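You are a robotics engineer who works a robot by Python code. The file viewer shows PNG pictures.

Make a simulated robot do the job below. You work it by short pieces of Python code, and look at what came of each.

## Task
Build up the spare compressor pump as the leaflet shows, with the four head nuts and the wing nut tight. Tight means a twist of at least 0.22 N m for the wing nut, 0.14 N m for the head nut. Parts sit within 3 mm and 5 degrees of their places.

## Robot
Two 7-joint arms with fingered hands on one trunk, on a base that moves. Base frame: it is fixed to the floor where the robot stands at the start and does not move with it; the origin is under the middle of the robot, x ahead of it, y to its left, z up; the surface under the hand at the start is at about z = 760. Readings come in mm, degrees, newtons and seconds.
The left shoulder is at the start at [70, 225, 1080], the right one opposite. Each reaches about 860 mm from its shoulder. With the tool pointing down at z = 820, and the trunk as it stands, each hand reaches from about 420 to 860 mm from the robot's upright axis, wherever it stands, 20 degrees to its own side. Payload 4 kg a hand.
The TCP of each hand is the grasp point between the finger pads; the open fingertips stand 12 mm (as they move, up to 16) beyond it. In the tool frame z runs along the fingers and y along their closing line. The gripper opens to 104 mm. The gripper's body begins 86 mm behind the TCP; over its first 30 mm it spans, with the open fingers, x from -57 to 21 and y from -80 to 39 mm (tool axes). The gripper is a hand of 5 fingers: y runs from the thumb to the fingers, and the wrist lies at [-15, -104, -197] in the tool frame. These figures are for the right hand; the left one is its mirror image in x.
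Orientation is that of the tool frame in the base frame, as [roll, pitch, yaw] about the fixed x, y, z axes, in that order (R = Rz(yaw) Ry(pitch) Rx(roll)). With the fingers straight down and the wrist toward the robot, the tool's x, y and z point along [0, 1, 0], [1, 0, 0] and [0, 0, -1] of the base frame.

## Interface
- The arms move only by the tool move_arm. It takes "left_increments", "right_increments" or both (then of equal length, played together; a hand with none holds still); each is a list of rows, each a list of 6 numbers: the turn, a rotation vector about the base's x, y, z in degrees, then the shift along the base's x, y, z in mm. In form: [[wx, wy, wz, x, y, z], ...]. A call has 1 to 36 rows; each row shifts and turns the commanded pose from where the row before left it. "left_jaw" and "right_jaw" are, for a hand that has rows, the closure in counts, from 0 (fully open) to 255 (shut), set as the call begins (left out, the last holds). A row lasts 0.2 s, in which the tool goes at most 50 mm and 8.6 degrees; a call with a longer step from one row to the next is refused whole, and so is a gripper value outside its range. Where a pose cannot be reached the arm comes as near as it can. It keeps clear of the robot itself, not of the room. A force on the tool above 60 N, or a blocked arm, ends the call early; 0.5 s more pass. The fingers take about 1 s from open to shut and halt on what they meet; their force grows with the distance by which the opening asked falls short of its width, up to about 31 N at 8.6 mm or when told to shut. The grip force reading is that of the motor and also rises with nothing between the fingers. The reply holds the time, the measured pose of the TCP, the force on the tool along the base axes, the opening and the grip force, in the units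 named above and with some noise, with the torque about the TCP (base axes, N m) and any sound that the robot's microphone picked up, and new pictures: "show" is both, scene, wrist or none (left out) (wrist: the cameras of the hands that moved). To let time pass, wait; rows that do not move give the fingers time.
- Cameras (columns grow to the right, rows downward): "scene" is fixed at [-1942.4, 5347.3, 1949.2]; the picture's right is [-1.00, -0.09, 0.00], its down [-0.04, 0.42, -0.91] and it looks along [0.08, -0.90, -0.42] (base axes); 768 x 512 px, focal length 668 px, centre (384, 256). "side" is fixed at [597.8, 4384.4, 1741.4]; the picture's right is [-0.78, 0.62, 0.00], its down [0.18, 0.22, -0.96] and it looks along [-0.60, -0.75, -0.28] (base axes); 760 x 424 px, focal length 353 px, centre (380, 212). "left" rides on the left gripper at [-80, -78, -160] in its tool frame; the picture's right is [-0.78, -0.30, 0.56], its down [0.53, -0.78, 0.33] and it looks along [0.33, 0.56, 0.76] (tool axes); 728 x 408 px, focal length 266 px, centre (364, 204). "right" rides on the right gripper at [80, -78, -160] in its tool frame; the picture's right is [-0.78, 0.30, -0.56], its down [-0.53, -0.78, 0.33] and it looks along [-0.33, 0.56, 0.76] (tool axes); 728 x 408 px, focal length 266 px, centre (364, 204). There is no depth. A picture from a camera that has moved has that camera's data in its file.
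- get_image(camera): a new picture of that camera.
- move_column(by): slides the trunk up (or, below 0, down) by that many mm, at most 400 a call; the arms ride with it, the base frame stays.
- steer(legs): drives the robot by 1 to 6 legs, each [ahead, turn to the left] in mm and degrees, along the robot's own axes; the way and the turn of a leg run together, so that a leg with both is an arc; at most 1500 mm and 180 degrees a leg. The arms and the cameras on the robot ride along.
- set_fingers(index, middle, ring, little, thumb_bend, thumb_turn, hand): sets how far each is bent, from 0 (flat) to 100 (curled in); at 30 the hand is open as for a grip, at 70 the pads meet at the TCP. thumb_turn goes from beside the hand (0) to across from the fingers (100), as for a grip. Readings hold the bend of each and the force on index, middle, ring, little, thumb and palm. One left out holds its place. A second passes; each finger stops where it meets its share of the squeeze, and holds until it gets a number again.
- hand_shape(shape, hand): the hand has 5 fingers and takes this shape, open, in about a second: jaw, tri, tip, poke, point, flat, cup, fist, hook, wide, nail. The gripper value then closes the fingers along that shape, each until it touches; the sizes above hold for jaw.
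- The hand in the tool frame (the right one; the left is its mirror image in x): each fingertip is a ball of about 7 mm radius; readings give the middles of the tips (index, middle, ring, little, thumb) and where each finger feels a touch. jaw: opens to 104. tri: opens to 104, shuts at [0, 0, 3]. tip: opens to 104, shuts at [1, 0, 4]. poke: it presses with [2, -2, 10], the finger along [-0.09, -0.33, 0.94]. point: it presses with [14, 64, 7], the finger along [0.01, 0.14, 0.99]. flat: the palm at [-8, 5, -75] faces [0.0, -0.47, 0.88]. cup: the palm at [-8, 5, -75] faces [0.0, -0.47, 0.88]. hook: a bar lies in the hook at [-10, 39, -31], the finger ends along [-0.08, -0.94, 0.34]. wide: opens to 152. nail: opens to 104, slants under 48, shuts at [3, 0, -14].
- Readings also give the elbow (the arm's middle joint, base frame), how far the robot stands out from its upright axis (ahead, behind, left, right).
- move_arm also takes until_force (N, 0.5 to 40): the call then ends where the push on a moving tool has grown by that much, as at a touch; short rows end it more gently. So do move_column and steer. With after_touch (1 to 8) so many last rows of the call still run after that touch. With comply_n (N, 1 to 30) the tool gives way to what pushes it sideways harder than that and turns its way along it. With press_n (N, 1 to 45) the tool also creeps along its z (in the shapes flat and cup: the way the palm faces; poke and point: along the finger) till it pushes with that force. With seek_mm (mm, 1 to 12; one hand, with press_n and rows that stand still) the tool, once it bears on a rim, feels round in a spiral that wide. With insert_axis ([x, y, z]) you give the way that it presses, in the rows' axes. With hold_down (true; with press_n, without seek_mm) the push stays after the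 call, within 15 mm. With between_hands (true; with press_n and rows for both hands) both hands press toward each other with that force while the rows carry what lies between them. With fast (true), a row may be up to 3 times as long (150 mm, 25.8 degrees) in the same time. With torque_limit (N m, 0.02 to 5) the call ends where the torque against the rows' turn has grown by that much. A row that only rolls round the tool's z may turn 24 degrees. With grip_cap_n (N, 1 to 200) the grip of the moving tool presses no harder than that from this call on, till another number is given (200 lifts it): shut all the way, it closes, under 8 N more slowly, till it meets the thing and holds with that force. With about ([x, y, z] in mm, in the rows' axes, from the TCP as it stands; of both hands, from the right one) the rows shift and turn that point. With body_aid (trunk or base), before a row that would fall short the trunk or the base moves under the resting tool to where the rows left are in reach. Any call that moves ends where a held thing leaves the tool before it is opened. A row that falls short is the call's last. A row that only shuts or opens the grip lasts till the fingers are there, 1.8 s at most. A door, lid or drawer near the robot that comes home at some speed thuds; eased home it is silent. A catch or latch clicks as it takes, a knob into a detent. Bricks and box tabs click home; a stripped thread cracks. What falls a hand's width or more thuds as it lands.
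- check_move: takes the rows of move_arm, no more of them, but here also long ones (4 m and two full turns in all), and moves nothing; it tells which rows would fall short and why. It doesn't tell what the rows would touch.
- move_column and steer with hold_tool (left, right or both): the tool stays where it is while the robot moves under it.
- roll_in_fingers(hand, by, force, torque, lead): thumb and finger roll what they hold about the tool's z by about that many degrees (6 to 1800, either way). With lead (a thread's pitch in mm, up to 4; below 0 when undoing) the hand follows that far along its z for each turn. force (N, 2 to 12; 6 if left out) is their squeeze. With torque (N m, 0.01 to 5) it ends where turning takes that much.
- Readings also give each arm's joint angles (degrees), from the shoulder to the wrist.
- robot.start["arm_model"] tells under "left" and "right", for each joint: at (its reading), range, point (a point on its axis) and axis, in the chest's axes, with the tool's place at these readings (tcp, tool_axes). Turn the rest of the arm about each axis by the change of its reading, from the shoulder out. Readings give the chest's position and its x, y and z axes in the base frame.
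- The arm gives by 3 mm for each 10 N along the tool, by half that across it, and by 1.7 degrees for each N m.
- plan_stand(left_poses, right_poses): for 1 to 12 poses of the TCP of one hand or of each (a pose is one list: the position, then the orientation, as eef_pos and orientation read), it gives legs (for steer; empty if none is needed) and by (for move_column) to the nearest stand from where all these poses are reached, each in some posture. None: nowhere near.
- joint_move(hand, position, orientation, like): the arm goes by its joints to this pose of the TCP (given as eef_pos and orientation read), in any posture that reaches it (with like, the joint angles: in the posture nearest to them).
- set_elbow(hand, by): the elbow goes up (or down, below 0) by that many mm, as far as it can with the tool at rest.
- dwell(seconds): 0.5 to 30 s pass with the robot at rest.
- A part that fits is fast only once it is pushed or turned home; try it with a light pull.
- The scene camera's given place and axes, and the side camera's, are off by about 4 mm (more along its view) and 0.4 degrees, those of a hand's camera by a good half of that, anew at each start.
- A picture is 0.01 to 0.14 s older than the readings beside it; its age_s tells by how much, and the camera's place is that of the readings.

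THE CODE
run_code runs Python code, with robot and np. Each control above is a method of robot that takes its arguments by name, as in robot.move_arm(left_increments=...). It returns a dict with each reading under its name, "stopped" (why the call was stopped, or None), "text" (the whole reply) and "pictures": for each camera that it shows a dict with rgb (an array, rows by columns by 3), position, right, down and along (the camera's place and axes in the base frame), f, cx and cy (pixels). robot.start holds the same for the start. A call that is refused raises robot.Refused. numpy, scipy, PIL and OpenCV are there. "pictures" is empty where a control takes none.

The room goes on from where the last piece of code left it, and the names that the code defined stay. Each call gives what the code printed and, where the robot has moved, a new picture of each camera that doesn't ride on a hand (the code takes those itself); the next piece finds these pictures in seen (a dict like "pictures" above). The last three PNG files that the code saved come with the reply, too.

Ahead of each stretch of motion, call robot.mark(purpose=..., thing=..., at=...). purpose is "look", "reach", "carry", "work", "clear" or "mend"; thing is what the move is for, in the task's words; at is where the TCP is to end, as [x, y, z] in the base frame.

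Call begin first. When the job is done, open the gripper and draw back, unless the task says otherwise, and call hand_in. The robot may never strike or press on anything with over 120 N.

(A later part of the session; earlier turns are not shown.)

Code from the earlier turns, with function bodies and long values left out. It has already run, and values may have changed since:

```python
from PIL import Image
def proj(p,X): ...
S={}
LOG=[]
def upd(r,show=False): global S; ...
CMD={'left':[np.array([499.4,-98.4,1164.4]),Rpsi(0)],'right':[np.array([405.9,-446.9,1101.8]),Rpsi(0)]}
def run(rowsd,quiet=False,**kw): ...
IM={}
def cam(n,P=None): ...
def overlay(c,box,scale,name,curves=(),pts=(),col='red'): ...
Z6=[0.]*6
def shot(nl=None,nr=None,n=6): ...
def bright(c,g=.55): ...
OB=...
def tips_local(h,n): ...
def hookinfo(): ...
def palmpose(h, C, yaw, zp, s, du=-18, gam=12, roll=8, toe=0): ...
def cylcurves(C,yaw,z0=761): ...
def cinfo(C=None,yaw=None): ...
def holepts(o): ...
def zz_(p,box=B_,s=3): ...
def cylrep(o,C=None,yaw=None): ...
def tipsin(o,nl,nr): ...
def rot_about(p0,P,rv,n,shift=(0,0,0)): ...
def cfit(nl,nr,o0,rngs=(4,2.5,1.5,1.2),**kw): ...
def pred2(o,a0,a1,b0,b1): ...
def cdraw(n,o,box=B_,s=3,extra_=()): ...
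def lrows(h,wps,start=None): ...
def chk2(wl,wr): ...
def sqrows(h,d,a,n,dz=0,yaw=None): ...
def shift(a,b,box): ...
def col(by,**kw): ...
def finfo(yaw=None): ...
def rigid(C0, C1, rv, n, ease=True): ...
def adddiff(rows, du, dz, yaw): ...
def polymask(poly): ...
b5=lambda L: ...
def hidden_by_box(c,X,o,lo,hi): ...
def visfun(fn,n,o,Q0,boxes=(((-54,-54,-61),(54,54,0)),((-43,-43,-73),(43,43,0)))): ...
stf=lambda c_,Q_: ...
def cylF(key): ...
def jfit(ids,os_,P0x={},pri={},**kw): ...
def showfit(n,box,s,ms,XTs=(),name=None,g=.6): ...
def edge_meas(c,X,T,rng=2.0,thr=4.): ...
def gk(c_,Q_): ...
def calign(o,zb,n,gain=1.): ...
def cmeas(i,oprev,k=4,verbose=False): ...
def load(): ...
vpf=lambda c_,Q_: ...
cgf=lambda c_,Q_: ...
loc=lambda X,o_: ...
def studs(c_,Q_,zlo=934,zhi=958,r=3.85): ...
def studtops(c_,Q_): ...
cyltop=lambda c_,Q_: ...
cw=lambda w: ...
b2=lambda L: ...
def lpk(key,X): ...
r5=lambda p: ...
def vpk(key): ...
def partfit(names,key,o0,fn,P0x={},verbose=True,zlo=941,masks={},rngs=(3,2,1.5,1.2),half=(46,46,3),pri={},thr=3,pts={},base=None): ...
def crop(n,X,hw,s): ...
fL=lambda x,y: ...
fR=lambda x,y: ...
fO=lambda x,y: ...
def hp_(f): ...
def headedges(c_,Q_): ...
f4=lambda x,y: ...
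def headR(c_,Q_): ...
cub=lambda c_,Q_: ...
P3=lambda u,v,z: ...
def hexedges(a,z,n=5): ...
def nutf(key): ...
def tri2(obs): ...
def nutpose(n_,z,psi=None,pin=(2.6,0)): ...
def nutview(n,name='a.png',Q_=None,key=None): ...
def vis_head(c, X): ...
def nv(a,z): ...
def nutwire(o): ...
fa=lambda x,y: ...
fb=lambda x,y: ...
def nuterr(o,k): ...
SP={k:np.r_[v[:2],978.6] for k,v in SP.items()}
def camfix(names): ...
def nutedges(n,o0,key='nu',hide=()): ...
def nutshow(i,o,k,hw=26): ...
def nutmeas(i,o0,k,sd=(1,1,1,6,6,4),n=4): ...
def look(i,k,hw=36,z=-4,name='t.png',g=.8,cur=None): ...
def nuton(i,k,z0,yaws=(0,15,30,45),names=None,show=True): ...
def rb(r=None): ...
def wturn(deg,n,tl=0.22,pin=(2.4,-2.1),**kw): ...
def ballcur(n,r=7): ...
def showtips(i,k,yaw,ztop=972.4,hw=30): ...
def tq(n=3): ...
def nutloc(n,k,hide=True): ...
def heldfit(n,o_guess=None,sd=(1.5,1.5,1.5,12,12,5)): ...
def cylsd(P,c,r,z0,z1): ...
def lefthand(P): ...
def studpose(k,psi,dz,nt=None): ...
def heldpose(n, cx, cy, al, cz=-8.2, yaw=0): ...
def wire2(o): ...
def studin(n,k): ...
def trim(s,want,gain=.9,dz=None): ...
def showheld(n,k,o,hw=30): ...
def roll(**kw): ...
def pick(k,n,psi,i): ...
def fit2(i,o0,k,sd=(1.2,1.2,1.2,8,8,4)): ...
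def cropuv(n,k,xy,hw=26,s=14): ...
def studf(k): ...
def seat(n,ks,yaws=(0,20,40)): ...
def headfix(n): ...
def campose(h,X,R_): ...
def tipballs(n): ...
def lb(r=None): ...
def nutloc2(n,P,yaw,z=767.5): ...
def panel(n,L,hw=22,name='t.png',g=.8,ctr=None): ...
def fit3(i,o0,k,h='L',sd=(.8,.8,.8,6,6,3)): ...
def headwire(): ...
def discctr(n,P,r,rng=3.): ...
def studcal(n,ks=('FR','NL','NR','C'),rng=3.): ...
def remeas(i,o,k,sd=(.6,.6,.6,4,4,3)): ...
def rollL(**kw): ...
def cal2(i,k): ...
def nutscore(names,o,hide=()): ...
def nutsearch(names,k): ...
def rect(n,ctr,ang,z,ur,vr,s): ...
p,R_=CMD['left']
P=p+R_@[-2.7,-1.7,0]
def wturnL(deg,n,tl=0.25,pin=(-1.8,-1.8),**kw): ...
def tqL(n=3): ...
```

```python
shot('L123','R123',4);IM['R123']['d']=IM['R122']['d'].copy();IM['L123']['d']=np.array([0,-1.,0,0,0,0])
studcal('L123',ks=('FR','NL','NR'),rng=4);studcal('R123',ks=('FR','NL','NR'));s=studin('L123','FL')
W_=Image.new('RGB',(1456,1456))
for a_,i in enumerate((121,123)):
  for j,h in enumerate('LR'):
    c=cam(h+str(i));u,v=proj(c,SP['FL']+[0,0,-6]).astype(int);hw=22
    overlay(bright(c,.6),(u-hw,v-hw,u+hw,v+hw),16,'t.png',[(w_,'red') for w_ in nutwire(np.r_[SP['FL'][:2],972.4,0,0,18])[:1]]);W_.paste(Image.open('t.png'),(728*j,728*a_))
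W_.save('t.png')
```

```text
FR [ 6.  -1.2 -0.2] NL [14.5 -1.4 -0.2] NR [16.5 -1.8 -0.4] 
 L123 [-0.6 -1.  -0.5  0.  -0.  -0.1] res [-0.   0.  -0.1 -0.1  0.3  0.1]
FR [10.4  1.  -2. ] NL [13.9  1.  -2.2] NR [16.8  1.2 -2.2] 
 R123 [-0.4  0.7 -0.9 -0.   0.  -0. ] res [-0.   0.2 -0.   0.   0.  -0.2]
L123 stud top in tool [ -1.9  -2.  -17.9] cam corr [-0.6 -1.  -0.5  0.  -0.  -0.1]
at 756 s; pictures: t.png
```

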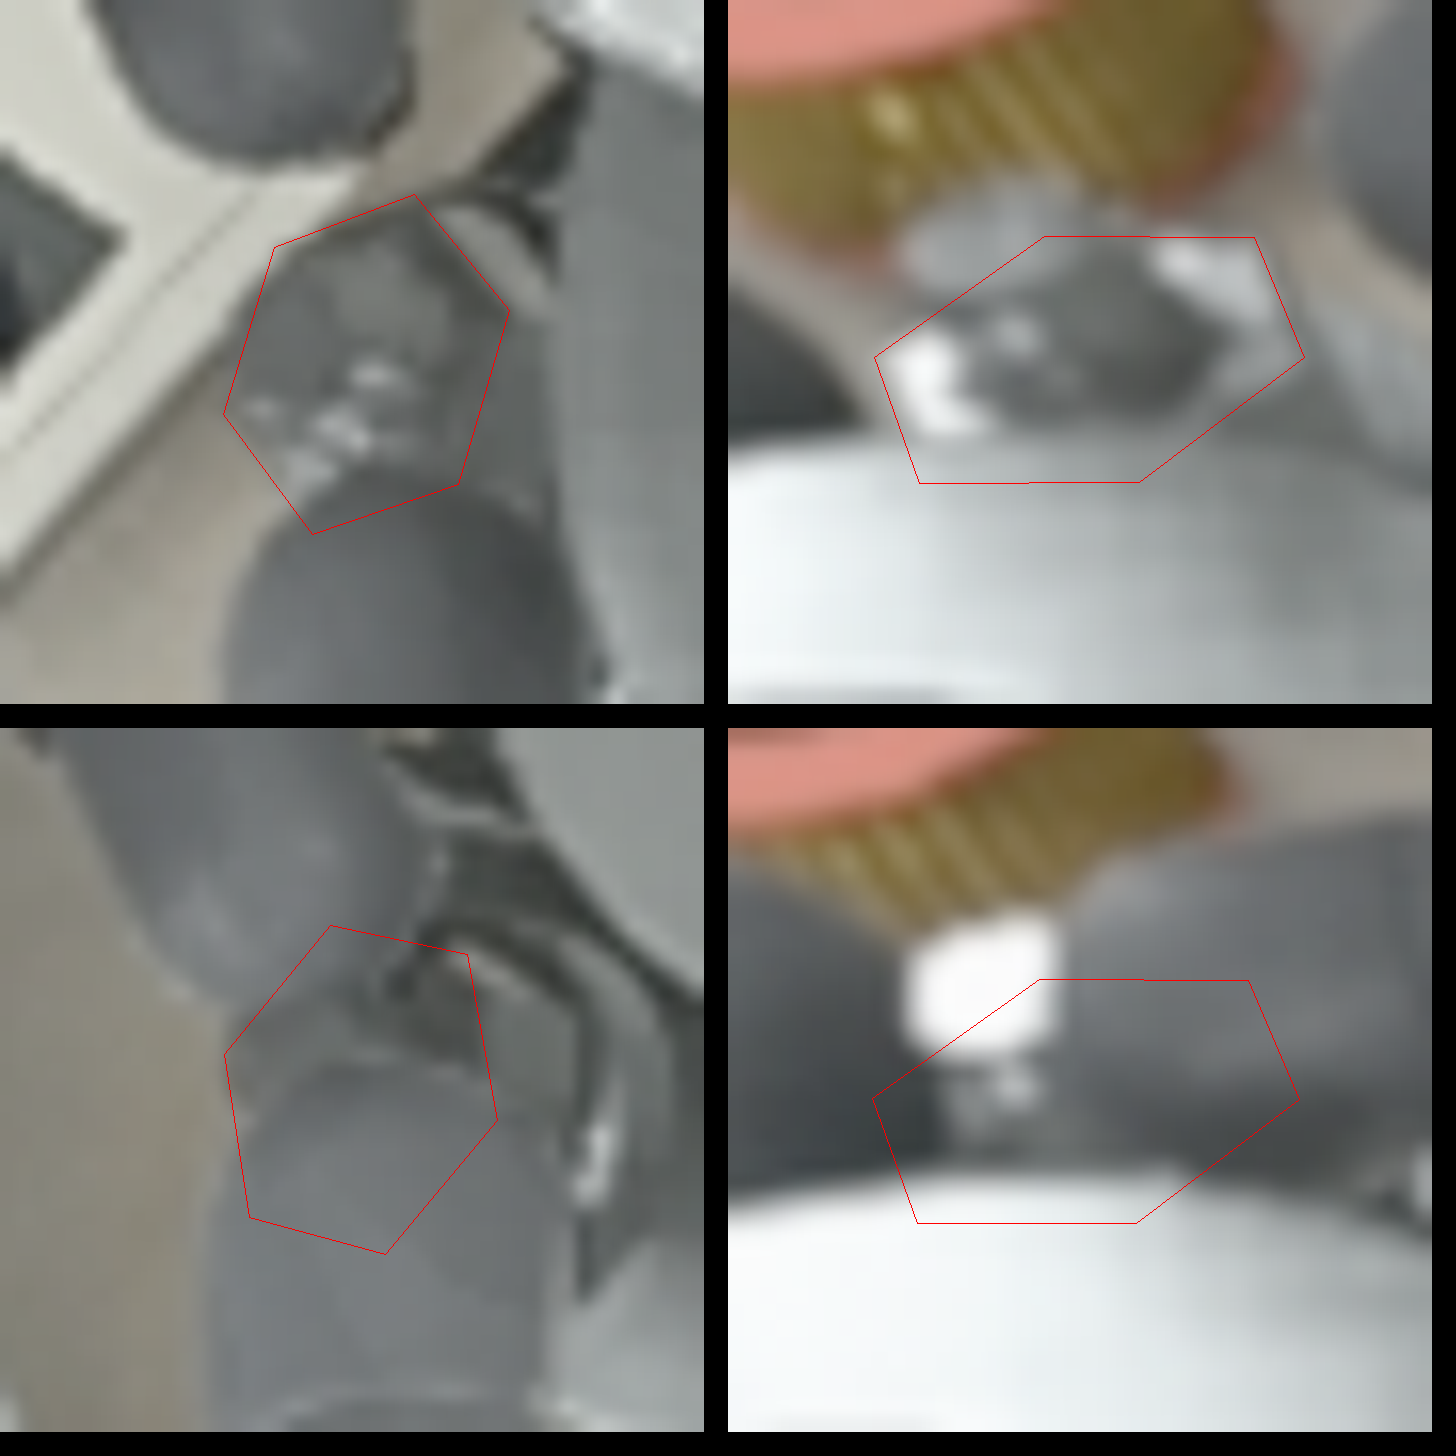

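```python
r=wturnL(7,4,tl=0.3,press_n=18,grip_cap_n=200);t_=tqL(4)
```

```text
>> left_touch: [[-4.5, 3.0, -9.8], -, -, -, [-1.0, -8.3, -8.3]] | left joints allow a turn about the tool's z of: [0.0, -90.0]
t 756.8 pos [588.0, -385.9, 960.6] yaw [179.5, 0.0, 21.1] F [1.4, 0.8, 17.9] T [0.03, 0.16, 0.13] w 5.1 gf 31.0 [37.3, 0.0, 0.0, 0.1, 29.4, 0.0] 
   tips [-3.6, 6.7, -16.3] [-4.1, -11.2, -16.3] touch [[-4.5, 3.0, -9.8], None, None, None, [-1.0, -8.3, -8.3]]
   Tz [0.13, 0.07, 0.11, 0.09, 0.11] mean 0.102 w 5.0 [37.3, 0.0, 0.0, 0.0, 29.4, 0.0] [1.67, 0.18, 18.14]
at 759 s; pictures: scene, side
```

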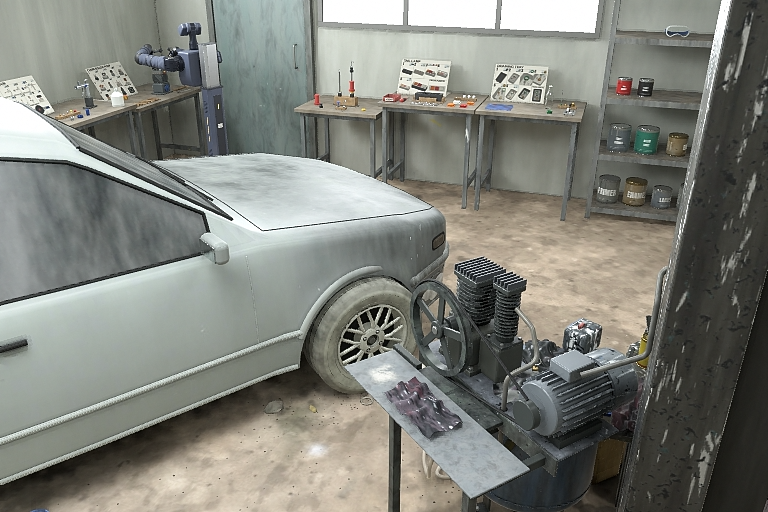

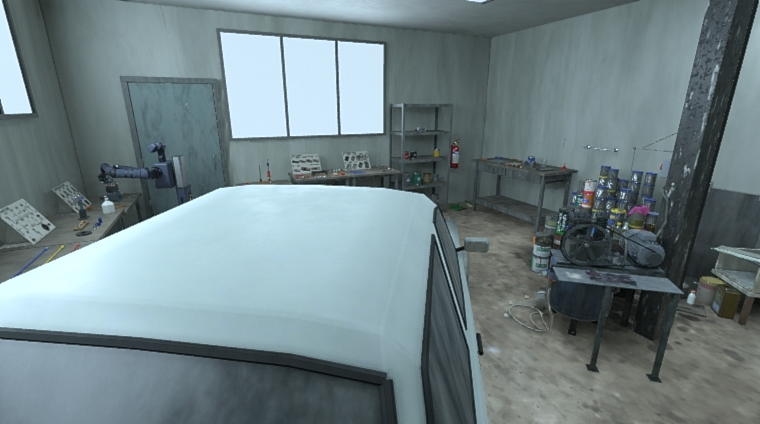

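```python
import inspect
print(lb()); print(rb())
```

```text
t 758.8 pos [588.0, -385.9, 960.6] yaw [179.7, -0.1, 21.0] F [1.4, 0.2, 17.5] T [0.02, 0.15, 0.11] w 5.0 gf 30.4 [37.3, 0.0, 0.0, 0.0, 29.4, 0.0] 
   tips [-3.6, 6.7, -16.3] [-4.1, -11.2, -16.3] touch [[-3.9, 3.3, -10.5], None, None, None, [-1.4, -8.5, -7.5]]
None
t 758.8 pos [572.7, -523.5, 930.2] yaw [178.7, -30.1, 86.0] F [0.6, 0.7, 0.1] T [-0.02, 0.0, 0.0] w 29.9 gf 0.1 [0.1, 0.0, 0.0, 0.0, 0.1, 0.0] 
   tips [2.5, 22.2, -12.7] [1.6, -23.1, -14.9] touch None None
None
at 759 s; pictures: none, as the robot has not moved
```

```python
print(S['text'])
print(OB.keys())
shot('L124','R124')
Image.fromarray(bright(cam('R124'),.8)['rgb']).save('a.png');Image.fromarray(bright(cam('L124'),.8)['rgb']).save('b.png')
```

```text
time: 758.8
left_eef_pos: [588.0, -385.9, 960.6]
left_orientation: [179.7, -0.1, 21.0]
left_contact_force: [1.4, 0.2, 17.5]
left_mean force: [1.67, 0.18, 18.14]
left_torque: [0.02, 0.15, 0.11]
left_grip_width: 5.0
left_grip_force: 30.4
left_shape: nail
left_bend: [76.0, 100.0, 100.0, 100.0, 100.0, 100.0]
left_finger forces: [37.3, 0.0, 0.0, 0.0, 29.4, 0.0]
left_fingertips: [[-3.6, 6.7, -16.3], [8.5, -2.1, -58.4], [25.2, -4.0, -65.7], [38.5, -4.9, -69.3], [-4.1, -11.2, -16.3]]
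left_touch: [[-3.9, 3.3, -10.5], -, -, -, [-1.4, -8.5, -7.5]]
left_joint angles: [92.9, 9.5, -83.9, 61.5, -99.5, 60.9, -165.2]
left_elbow: [503.0, 20.1, 1117.7]
right_eef_pos: [572.7, -523.5, 930.2]
right_orientation: [178.7, -30.1, 86.0]
right_contact_force: [0.6, 0.7, 0.1]
right_mean force: [-0.28, -0.19, -0.49]
right_torque: [-0.02, 0.0, 0.0]
right_grip_width: 29.9
right_grip_force: 0.1
right_shape: nail
right_bend: [70.0, 93.0, 95.0, 96.0, 50.0, 100.0]
right_finger forces: [0.1, 0.0, 0.0, 0.0, 0.1, 0.0]
right_fingertips: [[2.5, 22.2, -12.7], [-9.0, -3.7, -48.5], [-25.1, -6.9, -55.6], [-36.7, -8.3, -62.1], [1.6, -23.1, -14.9]]
right_joint angles: [75.3, 21.4, -40.5, 37.5, 83.8, -74.3, -11.7]
right_elbow: [189.1, -485.9, 1034.8]
trunk travel left (down, up): [-593.0, 347.0]
robot x, y, heading: [26.8, -2.4, -30.0]
stands out: [795.0, 270.0, 332.0, 407.0]
chest position: [27.5, -7.8, 1099.0]
chest axes: [[0.8665, -0.4992, 0.002], [0.4992, 0.8665, -0.0003], [-0.0016, 0.0012, 1.0]]
dict_keys(['studs', 'crank', 'table', 'cyl', 'head', 'filter', 'rack', 'leaflet', 'cstud', 'disc', 'lefthand'])
at 759 s; pictures: a.png, b.png
```

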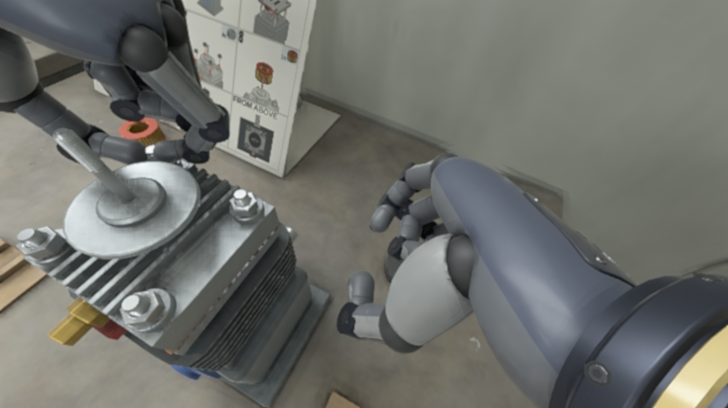

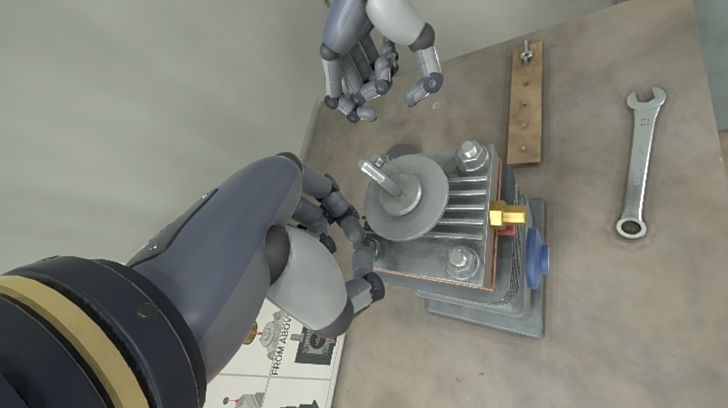

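```python
import os,glob
print(sorted(glob.glob('*.png')))
print(list(IM.keys()))
c=cam('L124');overlay(c,(590,70,700,260),5,'a.png')
c=cam('R124');overlay(c,(180,0,330,190),5,'b.png')
```

```text
['L25.png', 'L26.png', 'L27.png', 'L28.png', 'L29.png', 'L30.png', 'L31.png', 'L34.png', 'L35.png', 'L36.png', 'L37.png', 'L40.png', 'L43.png', 'L44.png', 'L45.png', 'L46.png', 'L47.png', 'L48.png', 'L49.png', 'L50.png', 'L51.png', 'L52.png', 'L53.png', 'L54.png', 'L57.png', 'L58.png', 'L59.png', 'L66.png', 'R25.png', 'R26.png', 'R27.png', 'R28.png', 'R29.png', 'R30.png', 'R31.png', 'R34.png', 'R35.png', 'R36.png', 'R37.png', 'R40.png', 'R43.png', 'R45.png', 'R46.png', 'R47.png', 'R48.png', 'R49.png', 'R52.png', 'R53.png', 'R54.png', 'R59.png', 'R60.png', 'R61.png', 'R63.png', 'R66.png', 'a.png', 'b.png', 'c.png', 'l.png', 'l2.png', 'r.png', 'r2.png', 's.png', 't.png']
['L0', 'R0', 'L2', 'R2', 'R3', 'L4', 'L6', 'R6', 'L18', 'L19', 'R19', 'L20', 'R20', 'L21', 'R21', 'L22', 'R22', 'L23', 'R23', 'L24', 'R24', 'L25', 'R25', 'L26', 'R26', 'L27', 'R27', 'L28', 'R28', 'L29', 'R29', 'L30', 'R30', 'L31', 'R31', 'L32', 'R32', 'L33', 'R33', 'L34', 'R34', 'L35', 'R35', 'L36', 'R36', 'L37', 'R37', 'L38', 'R38', 'L39', 'R39', 'L40', 'R40', 'L41', 'R41', 'L42', 'L43', 'R43', 'L44', 'L45', 'R45', 'L46', 'R46', 'L47', 'R47', 'L48', 'R48', 'L49', 'R49', 'L50', 'L51', 'L52', 'R52', 'L53', 'R53', 'L54', 'R54', 'R55', 'L56', 'R56', 'L57', 'L58', 'L59', 'R59', 'L60', 'R60', 'L61', 'R61', 'R62', 'L63', 'R63', 'R64', 'R65', 'L66', 'R66', 'L67', 'R67', 'L68', 'R68', 'L69', 'R69', 'L70', 'R70', 'L71', 'R71', 'L72', 'R72', 'L73', 'R73', 'L74', 'R74', 'L75', 'R75', 'L76', 'R76', 'L77', 'R77', 'L78', 'R78', 'L79', 'R79', 'L80', 'R80', 'L81', 'R81', 'L82', 'R82', 'L83', 'R83', 'L84', 'R84', 'L85', 'R85', 'R86',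 'R87', 'L88', 'R88', 'R89', 'L90', 'R90', 'L91', 'R91', 'L92', 'R92', 'L93', 'R93', 'L94', 'R94', 'L95', 'R95', 'L96', 'R97', 'R98', 'R99', 'L100', 'R100', 'L101', 'R101', 'L102', 'R102', 'L103', 'R103', 'L104', 'R104', 'L105', 'R105', 'R106', 'R107', 'L108', 'R108', 'L109', 'R109', 'L110', 'R110', 'L111', 'R111', 'L112', 'R112', 'L113', 'R113', 'L114', 'L115', 'L116', 'R116', 'L117', 'R117', 'L118', 'R118', 'L119', 'R119', 'L120', 'R120', 'L121', 'R121', 'L122', 'R122', 'L123', 'R123', 'L124', 'R124']
at 759 s; pictures: a.png, b.png
```

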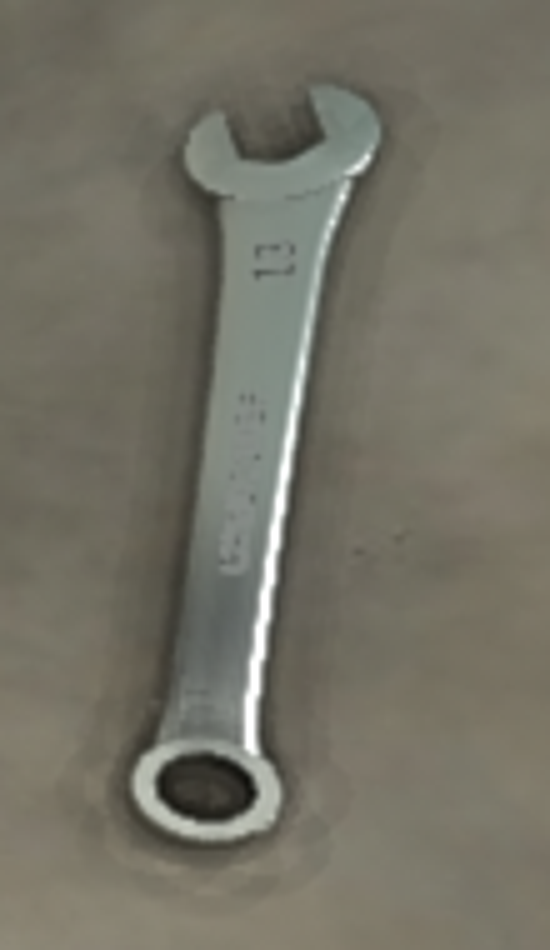

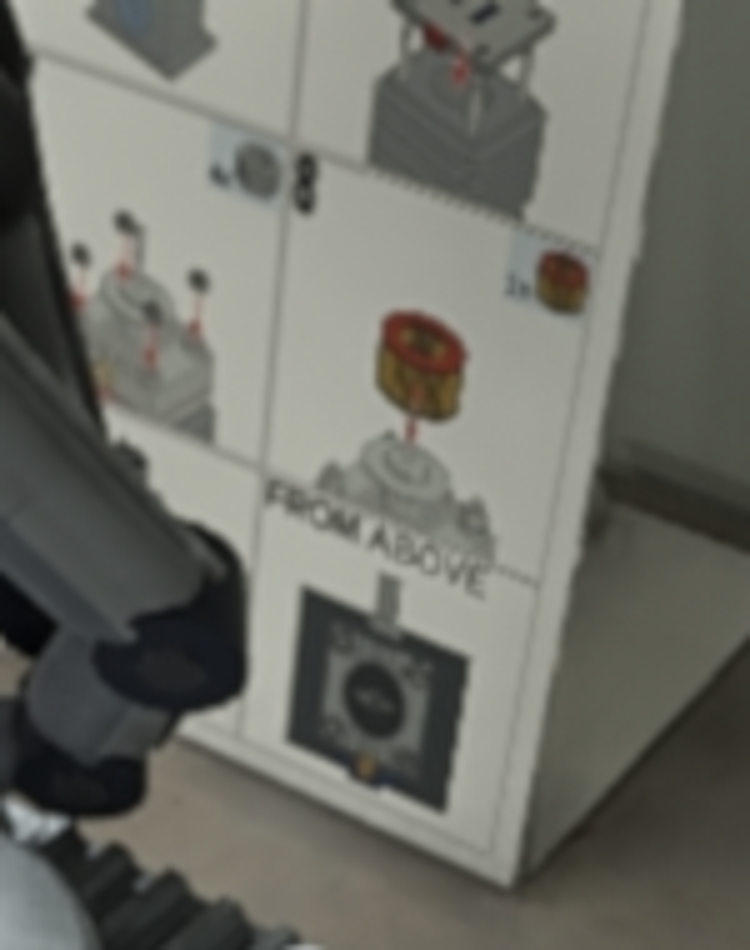

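```python
import linecache
ks=[k for k in linecache.cache if not k.endswith('.py')]
for i in list(range(105,140)):
    l=LOG[i];h='right';print(i,l['time'],l[h+'_shape'],l[h+'_eef_pos'],l[h+'_orientation'][2],'F',l[h+'_contact_force'],'T',l[h+'_torque'][2],'w',l[h+'_grip_width'],l[h+'_finger forces'][0],l[h+'_finger forces'][4],(l.get('stopped') or '')[:60])
for i in list(range(191,len(LOG))):
    l=LOG[i];h='left';print(i,l['time'],l[h+'_shape'],l[h+'_eef_pos'],l[h+'_orientation'][2],'F',l[h+'_contact_force'],'T',l[h+'_torque'][2],'w',l[h+'_grip_width'],l[h+'_finger forces'][0],l[h+'_finger forces'][4],(l.get('stopped') or '')[:60])
```

```text
105 225.8 nail [569.5, -450.1, 972.7] 117.7 F [-0.5, 0.2, -0.1] T 0.0 w 8.3 3.9 4.0 
106 227.3 nail [571.4, -449.5, 967.9] 117.7 F [2.3, -0.2, 2.0] T -0.02 w 8.7 5.8 3.7 
107 265.3 nail [570.8, -450.1, 965.4] 117.7 F [-0.3, 0.1, 0.3] T -0.01 w 15.5 0.0 0.1 
108 265.9 nail [571.8, -449.5, 963.1] 117.7 F [0.0, -0.5, 0.9] T 0.0 w 18.2 0.0 0.0 
109 311.4 nail [572.1, -450.9, 957.8] 117.7 F [0.0, -0.3, -0.1] T 0.03 w 22.9 0.0 0.0 it turns too hard, or the strokes slip, at about 0.14 N m
110 311.8 nail [572.0, -451.2, 961.3] 117.7 F [0.5, -0.7, -0.2] T 0.0 w 22.9 0.1 0.0 
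111 313.5 nail [572.2, -450.8, 961.3] 117.7 F [0.5, -0.1, 1.9] T -0.01 w 7.4 7.8 6.7 
112 314.0 nail [572.4, -450.9, 963.1] 117.6 F [1.1, -1.0, 1.8] T -0.09 w 7.4 11.2 9.6 
113 314.5 nail [571.3, -451.1, 961.8] 117.7 F [0.0, 0.6, 1.9] T 0.02 w 7.2 16.0 15.6 
114 315.0 nail [571.4, -451.5, 961.8] 117.7 F [1.8, -0.7, 3.5] T -0.08 w 7.2 17.6 16.0 
115 315.6 nail [571.3, -451.2, 961.8] 117.7 F [1.1, -0.5, 3.6] T 0.02 w 7.2 21.6 20.2 
116 317.1 nail [571.5, -451.5, 962.1] 105.8 F [0.3, -0.7, 4.5] T 0.02 w 0.6 24.3 25.8 
117 318.3 nail [571.3, -451.8, 962.1] 98.0 F [0.7, 1.0, 5.3] T 0.04 w 0.5 24.1 26.3 
118 320.9 nail [572.2, -450.7, 960.1] 117.8 F [-0.5, -0.2, 0.4] T 0.02 w 19.1 0.1 0.1 
119 322.5 nail [571.2, -451.0, 961.6] 117.8 F [0.3, -0.5, 2.0] T -0.01 w 8.2 4.4 4.6 
120 323.7 nail [571.5, -449.9, 960.8] 117.6 F [0.5, -1.3, 6.2] T -0.06 w 9.0 6.6 7.2 
121 327.1 nail [571.3, -451.2, 961.7] 117.6 F [-0.5, -2.7, 8.7] T -0.06 w 6.3 29.9 31.1 
122 328.3 nail [573.2, -449.9, 961.0] 109.7 F [-0.5, -2.6, 12.4] T 0.04 w 3.0 28.8 28.5 
123 329.5 nail [570.8, -451.3, 961.1] 101.6 F [0.1, -3.0, 13.0] T 0.04 w 2.3 27.5 27.3 
124 332.1 nail [570.9, -452.7, 954.4] 117.6 F [0.2, -5.0, 2.6] T -0.08 w 17.3 0.1 0.1 
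125 333.5 nail [571.9, -450.7, 958.1] 117.6 F [0.8, -3.3, 1.2] T -0.09 w 17.1 0.0 0.1 
126 335.2 nail [572.1, -449.4, 960.7] 117.5 F [-3.2, -1.7, 10.4] T -0.02 w 7.0 0.0 0.1 
127 335.9 nail [571.9, -449.1, 960.8] 117.5 F [1.2, 0.3, 2.7] T -0.02 w 6.5 4.2 2.7 
128 337.1 nail [570.7, -451.4, 976.9] 117.5 F [-0.1, 0.7, 0.1] T -0.01 w 30.1 0.0 0.0 
129 338.0 tip [570.6, -451.1, 976.8] 117.6 F [-0.1, -0.2, 0.7] T -0.01 w 96.8 0.0 0.0 
130 340.7 tip [570.6, -451.1, 976.8] 117.5 F [0.4, -0.2, -0.5] T 0.0 w 18.8 0.0 0.0 
131 341.2 tip [570.7, -449.6, 975.1] 117.6 F [-1.1, 0.0, 0.5] T 0.01 w 18.8 0.0 0.0 
132 342.9 tip [570.8, -449.4, 978.7] 117.5 F [0.2, -0.4, 5.2] T -0.01 w 1.9 9.8 8.3 
133 343.8 nail [571.0, -450.0, 975.4] 117.6 F [-0.1, -0.3, 0.0] T -0.02 w 94.9 0.0 0.0 
134 346.5 nail [571.1, -450.1, 975.7] 117.5 F [0.8, -0.1, 0.1] T -0.02 w 20.0 0.0 0.0 
135 347.4 nail [570.9, -450.5, 962.2] 117.5 F [0.2, 0.9, 0.5] T 0.01 w 20.5 0.0 0.1 
136 348.9 nail [571.3, -450.5, 962.5] 117.5 F [1.3, 0.1, 2.0] T -0.01 w 7.3 7.2 6.1 
137 349.4 nail [571.4, -450.0, 961.9] 117.5 F [2.1, -1.0, 2.5] T -0.02 w 6.7 10.7 8.8 
138 349.9 nail [571.9, -449.8, 962.0] 117.5 F [3.3, 2.6, -1.5] T -0.01 w 5.6 10.3 7.3 
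139 350.4 nail [571.8, -448.6, 962.3] 117.7 F [1.4, 0.6, 2.8] T 0.01 w 3.5 14.9 13.5 
191 605.9 nail [588.2, -383.6, 964.4] 59.9 F [1.1, 0.5, -0.1] T 0.01 w 17.4 0.0 0.0 
192 655.6 nail [587.1, -382.6, 961.2] 60.0 F [0.1, 0.6, 0.2] T 0.0 w 16.5 0.0 0.0 
193 699.8 nail [587.9, -381.2, 962.1] 60.0 F [0.4, 0.9, -0.3] T -0.05 w 16.5 0.0 0.0 
194 700.3 nail [587.9, -383.5, 960.7] 60.0 F [0.2, -1.4, -0.2] T -0.01 w 19.3 0.1 0.1 
195 727.2 nail [587.9, -383.1, 960.3] 59.8 F [0.8, 1.0, 0.1] T -0.04 w 16.0 0.1 0.0 
196 728.0 nail [587.4, -384.5, 957.4] 48.7 F [-0.1, 0.2, -0.6] T 0.02 w 19.1 0.0 0.1 
197 730.7 nail [587.5, -385.3, 958.3] 48.7 F [-1.9, 1.2, 8.6] T 0.05 w 7.7 0.0 0.0 
198 740.7 nail [587.5, -385.4, 958.7] 48.7 F [-1.7, 0.0, 9.8] T 0.0 w 7.8 0.0 0.0 
199 741.4 nail [587.5, -385.3, 958.7] 48.7 F [0.2, -1.9, 6.1] T 0.0 w 7.6 2.0 1.4 
200 742.2 nail [587.6, -385.4, 958.7] 48.7 F [-0.6, 0.4, 8.2] T 0.01 w 7.6 2.0 1.5 
201 749.0 nail [587.2, -384.4, 960.6] 48.8 F [1.2, -2.1, 14.8] T 0.04 w 5.9 31.0 22.0 
202 750.0 nail [587.3, -384.6, 960.7] 42.0 F [0.8, -1.7, 13.3] T 0.06 w 5.9 31.1 22.3 
203 750.6 nail [587.3, -384.6, 960.7] 41.9 F [1.1, -2.5, 13.9] T 0.09 w 5.9 31.1 22.2 
204 751.1 nail [587.3, -384.6, 960.7] 41.9 F [1.6, -2.3, 14.3] T 0.1 w 5.9 31.1 22.3 
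205 752.3 nail [587.6, -384.7, 960.7] 34.8 F [1.1, 0.1, 15.6] T 0.11 w 5.9 29.7 22.6 
206 752.8 nail [587.6, -384.7, 960.7] 34.8 F [0.4, 0.3, 14.0] T 0.07 w 5.9 29.7 22.7 
207 753.3 nail [587.6, -384.7, 960.7] 34.8 F [-0.6, -0.2, 14.4] T 0.06 w 5.9 29.8 22.7 
208 754.5 nail [587.8, -385.5, 961.0] 28.0 F [0.0, 0.4, 12.5] T 0.12 w 5.4 26.1 22.8 
209 755.0 nail [587.8, -385.5, 961.0] 28.0 F [-0.2, -0.2, 13.9] T 0.13 w 5.4 26.1 22.8 
210 755.5 nail [587.8, -385.5, 961.0] 28.1 F [0.2, -0.2, 13.7] T 0.12 w 5.4 26.1 22.7 
211 756.8 nail [588.0, -385.9, 960.6] 21.1 F [1.4, 0.8, 17.9] T 0.13 w 5.1 37.3 29.4 
212 757.3 nail [588.0, -385.9, 960.6] 21.0 F [1.3, 0.1, 16.6] T 0.07 w 5.0 37.5 29.5 
213 757.8 nail [588.0, -385.9, 960.6] 21.0 F [1.6, 0.6, 17.8] T 0.11 w 5.0 37.4 29.4 
214 758.3 nail [588.0, -385.9, 960.6] 21.0 F [0.3, 0.3, 17.9] T 0.09 w 5.0 37.5 29.4 
215 758.8 nail [588.0, -385.9, 960.6] 21.0 F [1.4, 0.2, 17.5] T 0.11 w 5.0 37.3 29.4
at 759 s; pictures: none, as the robot has not moved
```

```python
for i,l in enumerate(LOG):
    for h in('right','left'):
        t=l.get(h+'_touch')
        if l[h+'_shape'] in('nail','tip') and t and (t[0] or t[4]) and i>=95 and i<212:
            ft=np.array(l[h+'_fingertips']);ff=l[h+'_finger forces']
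            d=lambda j:(np.round(np.array(t[j])-ft[j],1).tolist(),round(float(np.linalg.norm(np.array(t[j])-ft[j])),1)) if t[j] else None
            print(i,h[0],'z',l[h+'_eef_pos'][2],'w',l[h+'_grip_width'],'sep %.1f'%(ft[0,1]-ft[4,1]),'cz',ft[0,2],ft[4,2],'F',ff[0],ff[4],'I',d(0),'T',d(4),'gap %.1f'%(t[0][1]-t[4][1]) if t[0] and t[4] else '')
```

```text
100 r z 765.2 w 8.8 sep 23.9 cz -13.8 -16.0 F 4.7 5.3 I ([-2.4, -5.9, 4.4], 7.7) T ([-1.7, 4.9, 7.3], 9.0) gap 13.1
101 r z 788.1 w 8.3 sep 25.3 cz -14.0 -14.9 F 4.2 3.9 I ([-3.6, -6.9, 6.3], 10.0) T ([-4.4, 5.7, 7.2], 10.2) gap 12.7
102 r z 983.2 w 8.3 sep 25.3 cz -14.0 -14.9 F 3.9 3.9 I ([-4.3, -6.4, 6.5], 10.1) T ([-4.0, 5.7, 7.0], 9.9) gap 13.2
103 r z 977.8 w 8.3 sep 25.3 cz -14.0 -14.9 F 3.9 3.9 I ([-3.7, -6.4, 6.5], 9.8) T ([-4.3, 5.8, 6.3], 9.6) gap 13.1
104 r z 975.9 w 8.3 sep 25.3 cz -14.0 -14.9 F 3.9 3.9 I ([-3.3, -6.5, 5.6], 9.2) T ([-4.2, 6.0, 6.7], 9.9) gap 12.8
105 r z 972.7 w 8.3 sep 25.3 cz -14.0 -14.9 F 3.9 4.0 I ([-3.7, -6.3, 5.7], 9.3) T ([-3.8, 4.7, 6.9], 9.2) gap 14.3
106 r z 967.9 w 8.7 sep 24.1 cz -14.2 -14.9 F 5.8 3.7 I ([-3.5, -5.7, 6.1], 9.1) T ([-3.9, 5.8, 6.9], 9.8) gap 12.6
111 r z 961.3 w 7.4 sep 24.3 cz -12.6 -14.7 F 7.8 6.7 I ([-0.9, -5.7, 5.2], 7.8) T ([-4.0, 4.2, 7.6], 9.6) gap 14.4
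112 r z 963.1 w 7.4 sep 24.1 cz -13.4 -14.7 F 11.2 9.6 I ([0.9, -5.9, 5.4], 8.0) T ([-2.8, 5.4, 7.4], 9.6) gap 12.8
113 r z 961.8 w 7.2 sep 23.3 cz -13.4 -14.8 F 16.0 15.6 I ([-2.5, -4.5, 5.7], 7.7) T ([-2.9, 4.4, 7.7], 9.3) gap 14.4
114 r z 961.8 w 7.2 sep 23.0 cz -12.5 -14.4 F 17.6 16.0 I ([-0.7, -4.8, 4.6], 6.7) T ([-2.9, 5.3, 8.3], 10.3) gap 12.9
115 r z 961.8 w 7.2 sep 23.4 cz -12.5 -15.2 F 21.6 20.2 I ([-4.2, -4.6, 4.4], 7.6) T ([-3.2, 6.1, 7.7], 10.3) gap 12.7
116 r z 962.1 w 0.6 sep 15.0 cz -13.7 -14.9 F 24.3 25.8 I ([-2.1, -3.0, 5.8], 6.9) T ([1.4, 3.6, 3.7], 5.3) gap 8.4
117 r z 962.1 w 0.5 sep 15.3 cz -13.7 -15.8 F 24.1 26.3 I ([-3.0, -3.6, 4.7], 6.6) T ([-0.3, 3.6, 5.0], 6.2) gap 8.1
119 r z 961.6 w 8.2 sep 24.4 cz -13.0 -15.8 F 4.4 4.6 I ([-2.1, -5.6, 3.7], 7.0) T ([-3.3, 6.1, 6.9], 9.8) gap 12.7
120 r z 960.8 w 9.0 sep 23.5 cz -13.9 -15.8 F 6.6 7.2 I ([-2.3, -4.6, 4.6], 6.9) T ([-3.0, 5.9, 6.2], 9.1) gap 13.0
121 r z 961.7 w 6.3 sep 22.9 cz -12.8 -15.3 F 29.9 31.1 I ([-4.1, -5.0, 4.4], 7.8) T ([-3.2, 5.6, 7.6], 10.0) gap 12.3
122 r z 961.0 w 3.0 sep 16.8 cz -13.9 -15.3 F 28.8 28.5 I ([-3.0, -4.0, 5.5], 7.4) T ([0.4, 5.0, 5.9], 7.7) gap 7.8
123 r z 961.1 w 2.3 sep 16.8 cz -13.9 -15.3 F 27.5 27.3 I ([-2.1, -4.4, 5.9], 7.7) T ([-0.9, 5.5, 6.3], 8.4) gap 6.9
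127 r z 960.8 w 6.5 sep 21.8 cz -13.7 -14.5 F 4.2 2.7 I ([-1.2, -3.5, 5.1], 6.3) T ([-3.5, 4.4, 6.7], 8.7) gap 13.9
132 r z 978.7 w 1.9 sep 12.2 cz 3.1 1.8 F 9.8 8.3 I ([-0.8, -1.0, 2.0], 2.4) T ([-0.5, 2.5, 2.3], 3.4) gap 8.7
136 r z 962.5 w 7.3 sep 24.3 cz -13.2 -14.3 F 7.2 6.1 I ([-2.4, -5.5, 5.0], 7.8) T ([-4.2, 5.3, 6.1], 9.1) gap 13.5
137 r z 961.9 w 6.7 sep 23.7 cz -12.6 -14.3 F 10.7 8.8 I ([-2.6, -5.3, 4.7], 7.5) T ([-5.4, 6.0, 5.8], 9.9) gap 12.4
138 r z 962.0 w 5.6 sep 19.3 cz -13.6 -15.9 F 10.3 7.3 I ([-2.7, -4.2, 5.5], 7.4) T ([-0.2, 5.5, 2.9], 6.2) gap 9.6
139 r z 962.3 w 3.5 sep 18.2 cz -13.8 -16.5 F 14.9 13.5 I ([-4.5, -4.4, 4.4], 7.7) T ([-2.6, 5.1, 5.6], 8.0) gap 8.7
140 r z 962.5 w 2.7 sep 18.2 cz -13.8 -16.5 F 14.9 14.0 I ([-5.0, -5.0, 4.2], 8.2) T ([-0.9, 5.1, 6.3], 8.2) gap 8.1
141 r z 962.5 w 2.7 sep 18.2 cz -13.8 -16.5 F 15.0 14.0 I ([-4.9, -4.9, 5.0], 8.5) T ([-1.0, 4.9, 5.4], 7.4) gap 8.4
142 r z 962.5 w 2.7 sep 18.2 cz -13.8 -16.5 F 14.9 14.0 I ([-5.3, -5.7, 4.4], 8.9) T ([-1.5, 4.8, 5.7], 7.6) gap 7.7
151 r z 763.9 w 9.7 sep 24.4 cz -13.9 -15.4 F 4.2 5.1 I ([-1.3, -6.1, 4.2], 7.5) T ([-1.2, 4.7, 4.1], 6.4) gap 13.6
152 r z 783.7 w 8.5 sep 24.4 cz -13.7 -15.0 F 4.9 5.1 I ([-4.3, -4.9, 6.0], 8.9) T ([-2.1, 7.4, 6.5], 10.1) gap 12.1
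153 r z 981.2 w 8.2 sep 23.7 cz -13.7 -15.5 F 4.7 5.0 I ([-6.0, -5.4, 5.9], 10.0) T ([-3.0, 6.1, 7.2], 9.9) gap 12.2
154 r z 976.9 w 8.2 sep 23.7 cz -13.7 -15.5 F 4.7 5.0 I ([-5.0, -4.6, 5.1], 8.5) T ([-2.9, 6.3, 7.4], 10.1) gap 12.8
155 r z 975.1 w 8.2 sep 23.7 cz -13.7 -15.5 F 4.7 4.9 I ([-5.3, -4.2, 6.4], 9.3) T ([-3.0, 5.8, 8.0], 10.3) gap 13.7
164 r z 764.1 w 19.3 sep 34.1 cz -13.3 -14.9 F 2.8 0.0 I ([3.1, -4.0, 6.3], 8.1) T None 
165 r z 762.5 w 11.4 sep 23.1 cz -15.2 -15.9 F 5.8 3.4 I ([0.1, -0.5, 5.3], 5.3) T ([-0.5, 6.2, 1.6], 6.4) gap 16.4
166 r z 782.7 w 10.8 sep 23.6 cz -13.1 -15.9 F 2.9 2.9 I ([-1.3, -4.6, 0.9], 4.9) T ([-1.5, 5.2, 3.0], 6.2) gap 13.8
167 r z 975.5 w 9.1 sep 23.6 cz -14.3 -15.9 F 3.7 3.5 I ([-1.5, -4.9, 3.7], 6.3) T ([-0.5, 5.3, 3.7], 6.5) gap 13.4
168 r z 975.8 w 8.8 sep 25.1 cz -13.8 -15.1 F 3.4 3.5 I ([-2.3, -6.9, 4.0], 8.3) T ([-0.5, 5.3, 3.1], 6.2) gap 12.9
169 r z 967.1 w 8.1 sep 23.0 cz -14.6 -13.6 F 3.6 3.4 I ([-4.8, -5.8, 6.2], 9.8) T ([-5.1, 4.1, 7.5], 10.0) gap 13.1
175 r z 762.6 w 18.7 sep 33.3 cz -13.9 -15.5 F 1.5 0.1 I ([3.2, -4.6, 6.7], 8.7) T None 
176 r z 762.6 w 9.8 sep 23.3 cz -14.0 -16.3 F 6.3 4.4 I ([-1.5, -2.0, 3.6], 4.4) T ([1.3, 5.5, 2.7], 6.3) gap 15.8
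177 r z 782.3 w 9.0 sep 23.6 cz -13.2 -16.3 F 3.7 3.8 I ([-1.6, -5.4, 1.7], 5.9) T ([0.3, 4.9, 2.7], 5.6) gap 13.3
178 r z 976.1 w 7.6 sep 24.0 cz -12.1 -15.2 F 4.2 4.2 I ([-4.0, -4.9, 2.8], 6.9) T ([0.4, 6.2, 2.8], 6.8) gap 12.9
179 r z 975.6 w 7.6 sep 24.0 cz -12.1 -15.2 F 4.3 4.2 I ([-3.7, -5.0, 3.1], 6.9) T ([0.1, 5.0, 3.0], 5.8) gap 14.0
180 r z 975.8 w 7.6 sep 24.0 cz -12.1 -15.2 F 4.2 4.2 I ([-3.2, -5.8, 3.4], 7.4) T ([0.2, 5.9, 3.1], 6.7) gap 12.3
185 l z 753.0 w 20.2 sep 36.0 cz -14.3 -14.9 F 3.5 0.6 I ([-3.3, -2.5, 7.7], 8.7) T ([-0.1, 0.6, 7.7], 7.7) gap 32.9
186 l z 753.1 w 10.6 sep 23.5 cz -13.9 -16.0 F 5.3 2.5 I ([-1.3, -0.4, 3.7], 3.9) T ([-0.6, 5.8, 2.8], 6.5) gap 17.3
187 l z 772.5 w 8.5 sep 24.2 cz -13.0 -15.1 F 3.7 3.6 I ([0.8, -6.5, 2.3], 6.9) T ([-0.6, 4.7, 3.0], 5.6) gap 13.0
188 l z 978.7 w 9.1 sep 23.5 cz -14.1 -15.1 F 4.4 4.5 I ([1.3, -5.8, 3.9], 7.1) T ([0.7, 5.2, 2.9], 6.0) gap 12.5
189 l z 972.7 w 9.1 sep 23.5 cz -14.1 -15.1 F 4.4 4.3 I ([1.5, -5.0, 3.8], 6.5) T ([1.4, 5.2, 3.1], 6.2) gap 13.3
190 l z 969.3 w 8.9 sep 22.4 cz -14.9 -15.1 F 1.1 1.0 I ([3.5, -5.3, 5.8], 8.6) T ([0.0, 3.5, 5.9], 6.9) gap 13.6
199 l z 958.7 w 7.6 sep 23.2 cz -14.5 -16.0 F 2.0 1.4 I ([3.6, -5.4, 5.8], 8.7) T ([3.6, 4.1, 7.0], 8.9) gap 13.7
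200 l z 958.7 w 7.6 sep 23.2 cz -14.5 -16.0 F 2.0 1.5 I ([4.2, -5.8, 4.9], 8.7) T ([3.3, 4.3, 7.4], 9.2) gap 13.1
201 l z 960.6 w 5.9 sep 17.5 cz -14.8 -16.2 F 31.0 22.0 I ([1.6, -4.0, 5.3], 6.8) T ([1.3, 2.9, 8.3], 8.9) gap 10.6
202 l z 960.7 w 5.9 sep 17.5 cz -14.8 -16.2 F 31.1 22.3 I ([1.2, -3.5, 5.1], 6.3) T ([3.3, 2.9, 8.3], 9.4) gap 11.1
203 l z 960.7 w 5.9 sep 17.5 cz -14.8 -16.2 F 31.1 22.2 I ([0.7, -4.4, 4.5], 6.3) T ([3.7, 2.9, 8.3], 9.5) gap 10.2
204 l z 960.7 w 5.9 sep 17.5 cz -14.8 -16.2 F 31.1 22.3 I ([1.0, -3.9, 4.9], 6.3) T ([3.2, 3.4, 8.2], 9.4) gap 10.2
205 l z 960.7 w 5.9 sep 17.9 cz -14.8 -16.3 F 29.7 22.6 I ([1.0, -3.4, 5.8], 6.8) T ([4.0, 3.2, 8.2], 9.7) gap 11.3
206 l z 960.7 w 5.9 sep 17.9 cz -14.8 -16.3 F 29.7 22.7 I ([0.8, -3.8, 4.6], 6.0) T ([4.1, 3.1, 8.3], 9.8) gap 11.0
207 l z 960.7 w 5.9 sep 17.9 cz -14.8 -16.3 F 29.8 22.7 I ([1.4, -3.6, 4.3], 5.8) T ([4.4, 3.4, 8.6], 10.2) gap 10.9
208 l z 961.0 w 5.4 sep 17.9 cz -14.8 -16.3 F 26.1 22.8 I ([0.7, -3.3, 4.8], 5.9) T ([3.8, 3.5, 8.4], 9.9) gap 11.1
209 l z 961.0 w 5.4 sep 17.9 cz -14.8 -16.3 F 26.1 22.8 I ([0.5, -3.9, 5.2], 6.5) T ([3.1, 3.3, 8.2], 9.4) gap 10.7
210 l z 961.0 w 5.4 sep 17.9 cz -14.8 -16.3 F 26.1 22.7 I ([0.5, -4.0, 4.5], 6.0) T ([3.7, 2.9, 8.5], 9.7) gap 11.0
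211 l z 960.6 w 5.1 sep 17.9 cz -16.3 -16.3 F 37.3 29.4 I ([-0.9, -3.7, 6.5], 7.5) T ([3.1, 2.9, 8.0], 9.1) gap 11.3
at 759 s; pictures: none, as the robot has not moved
```

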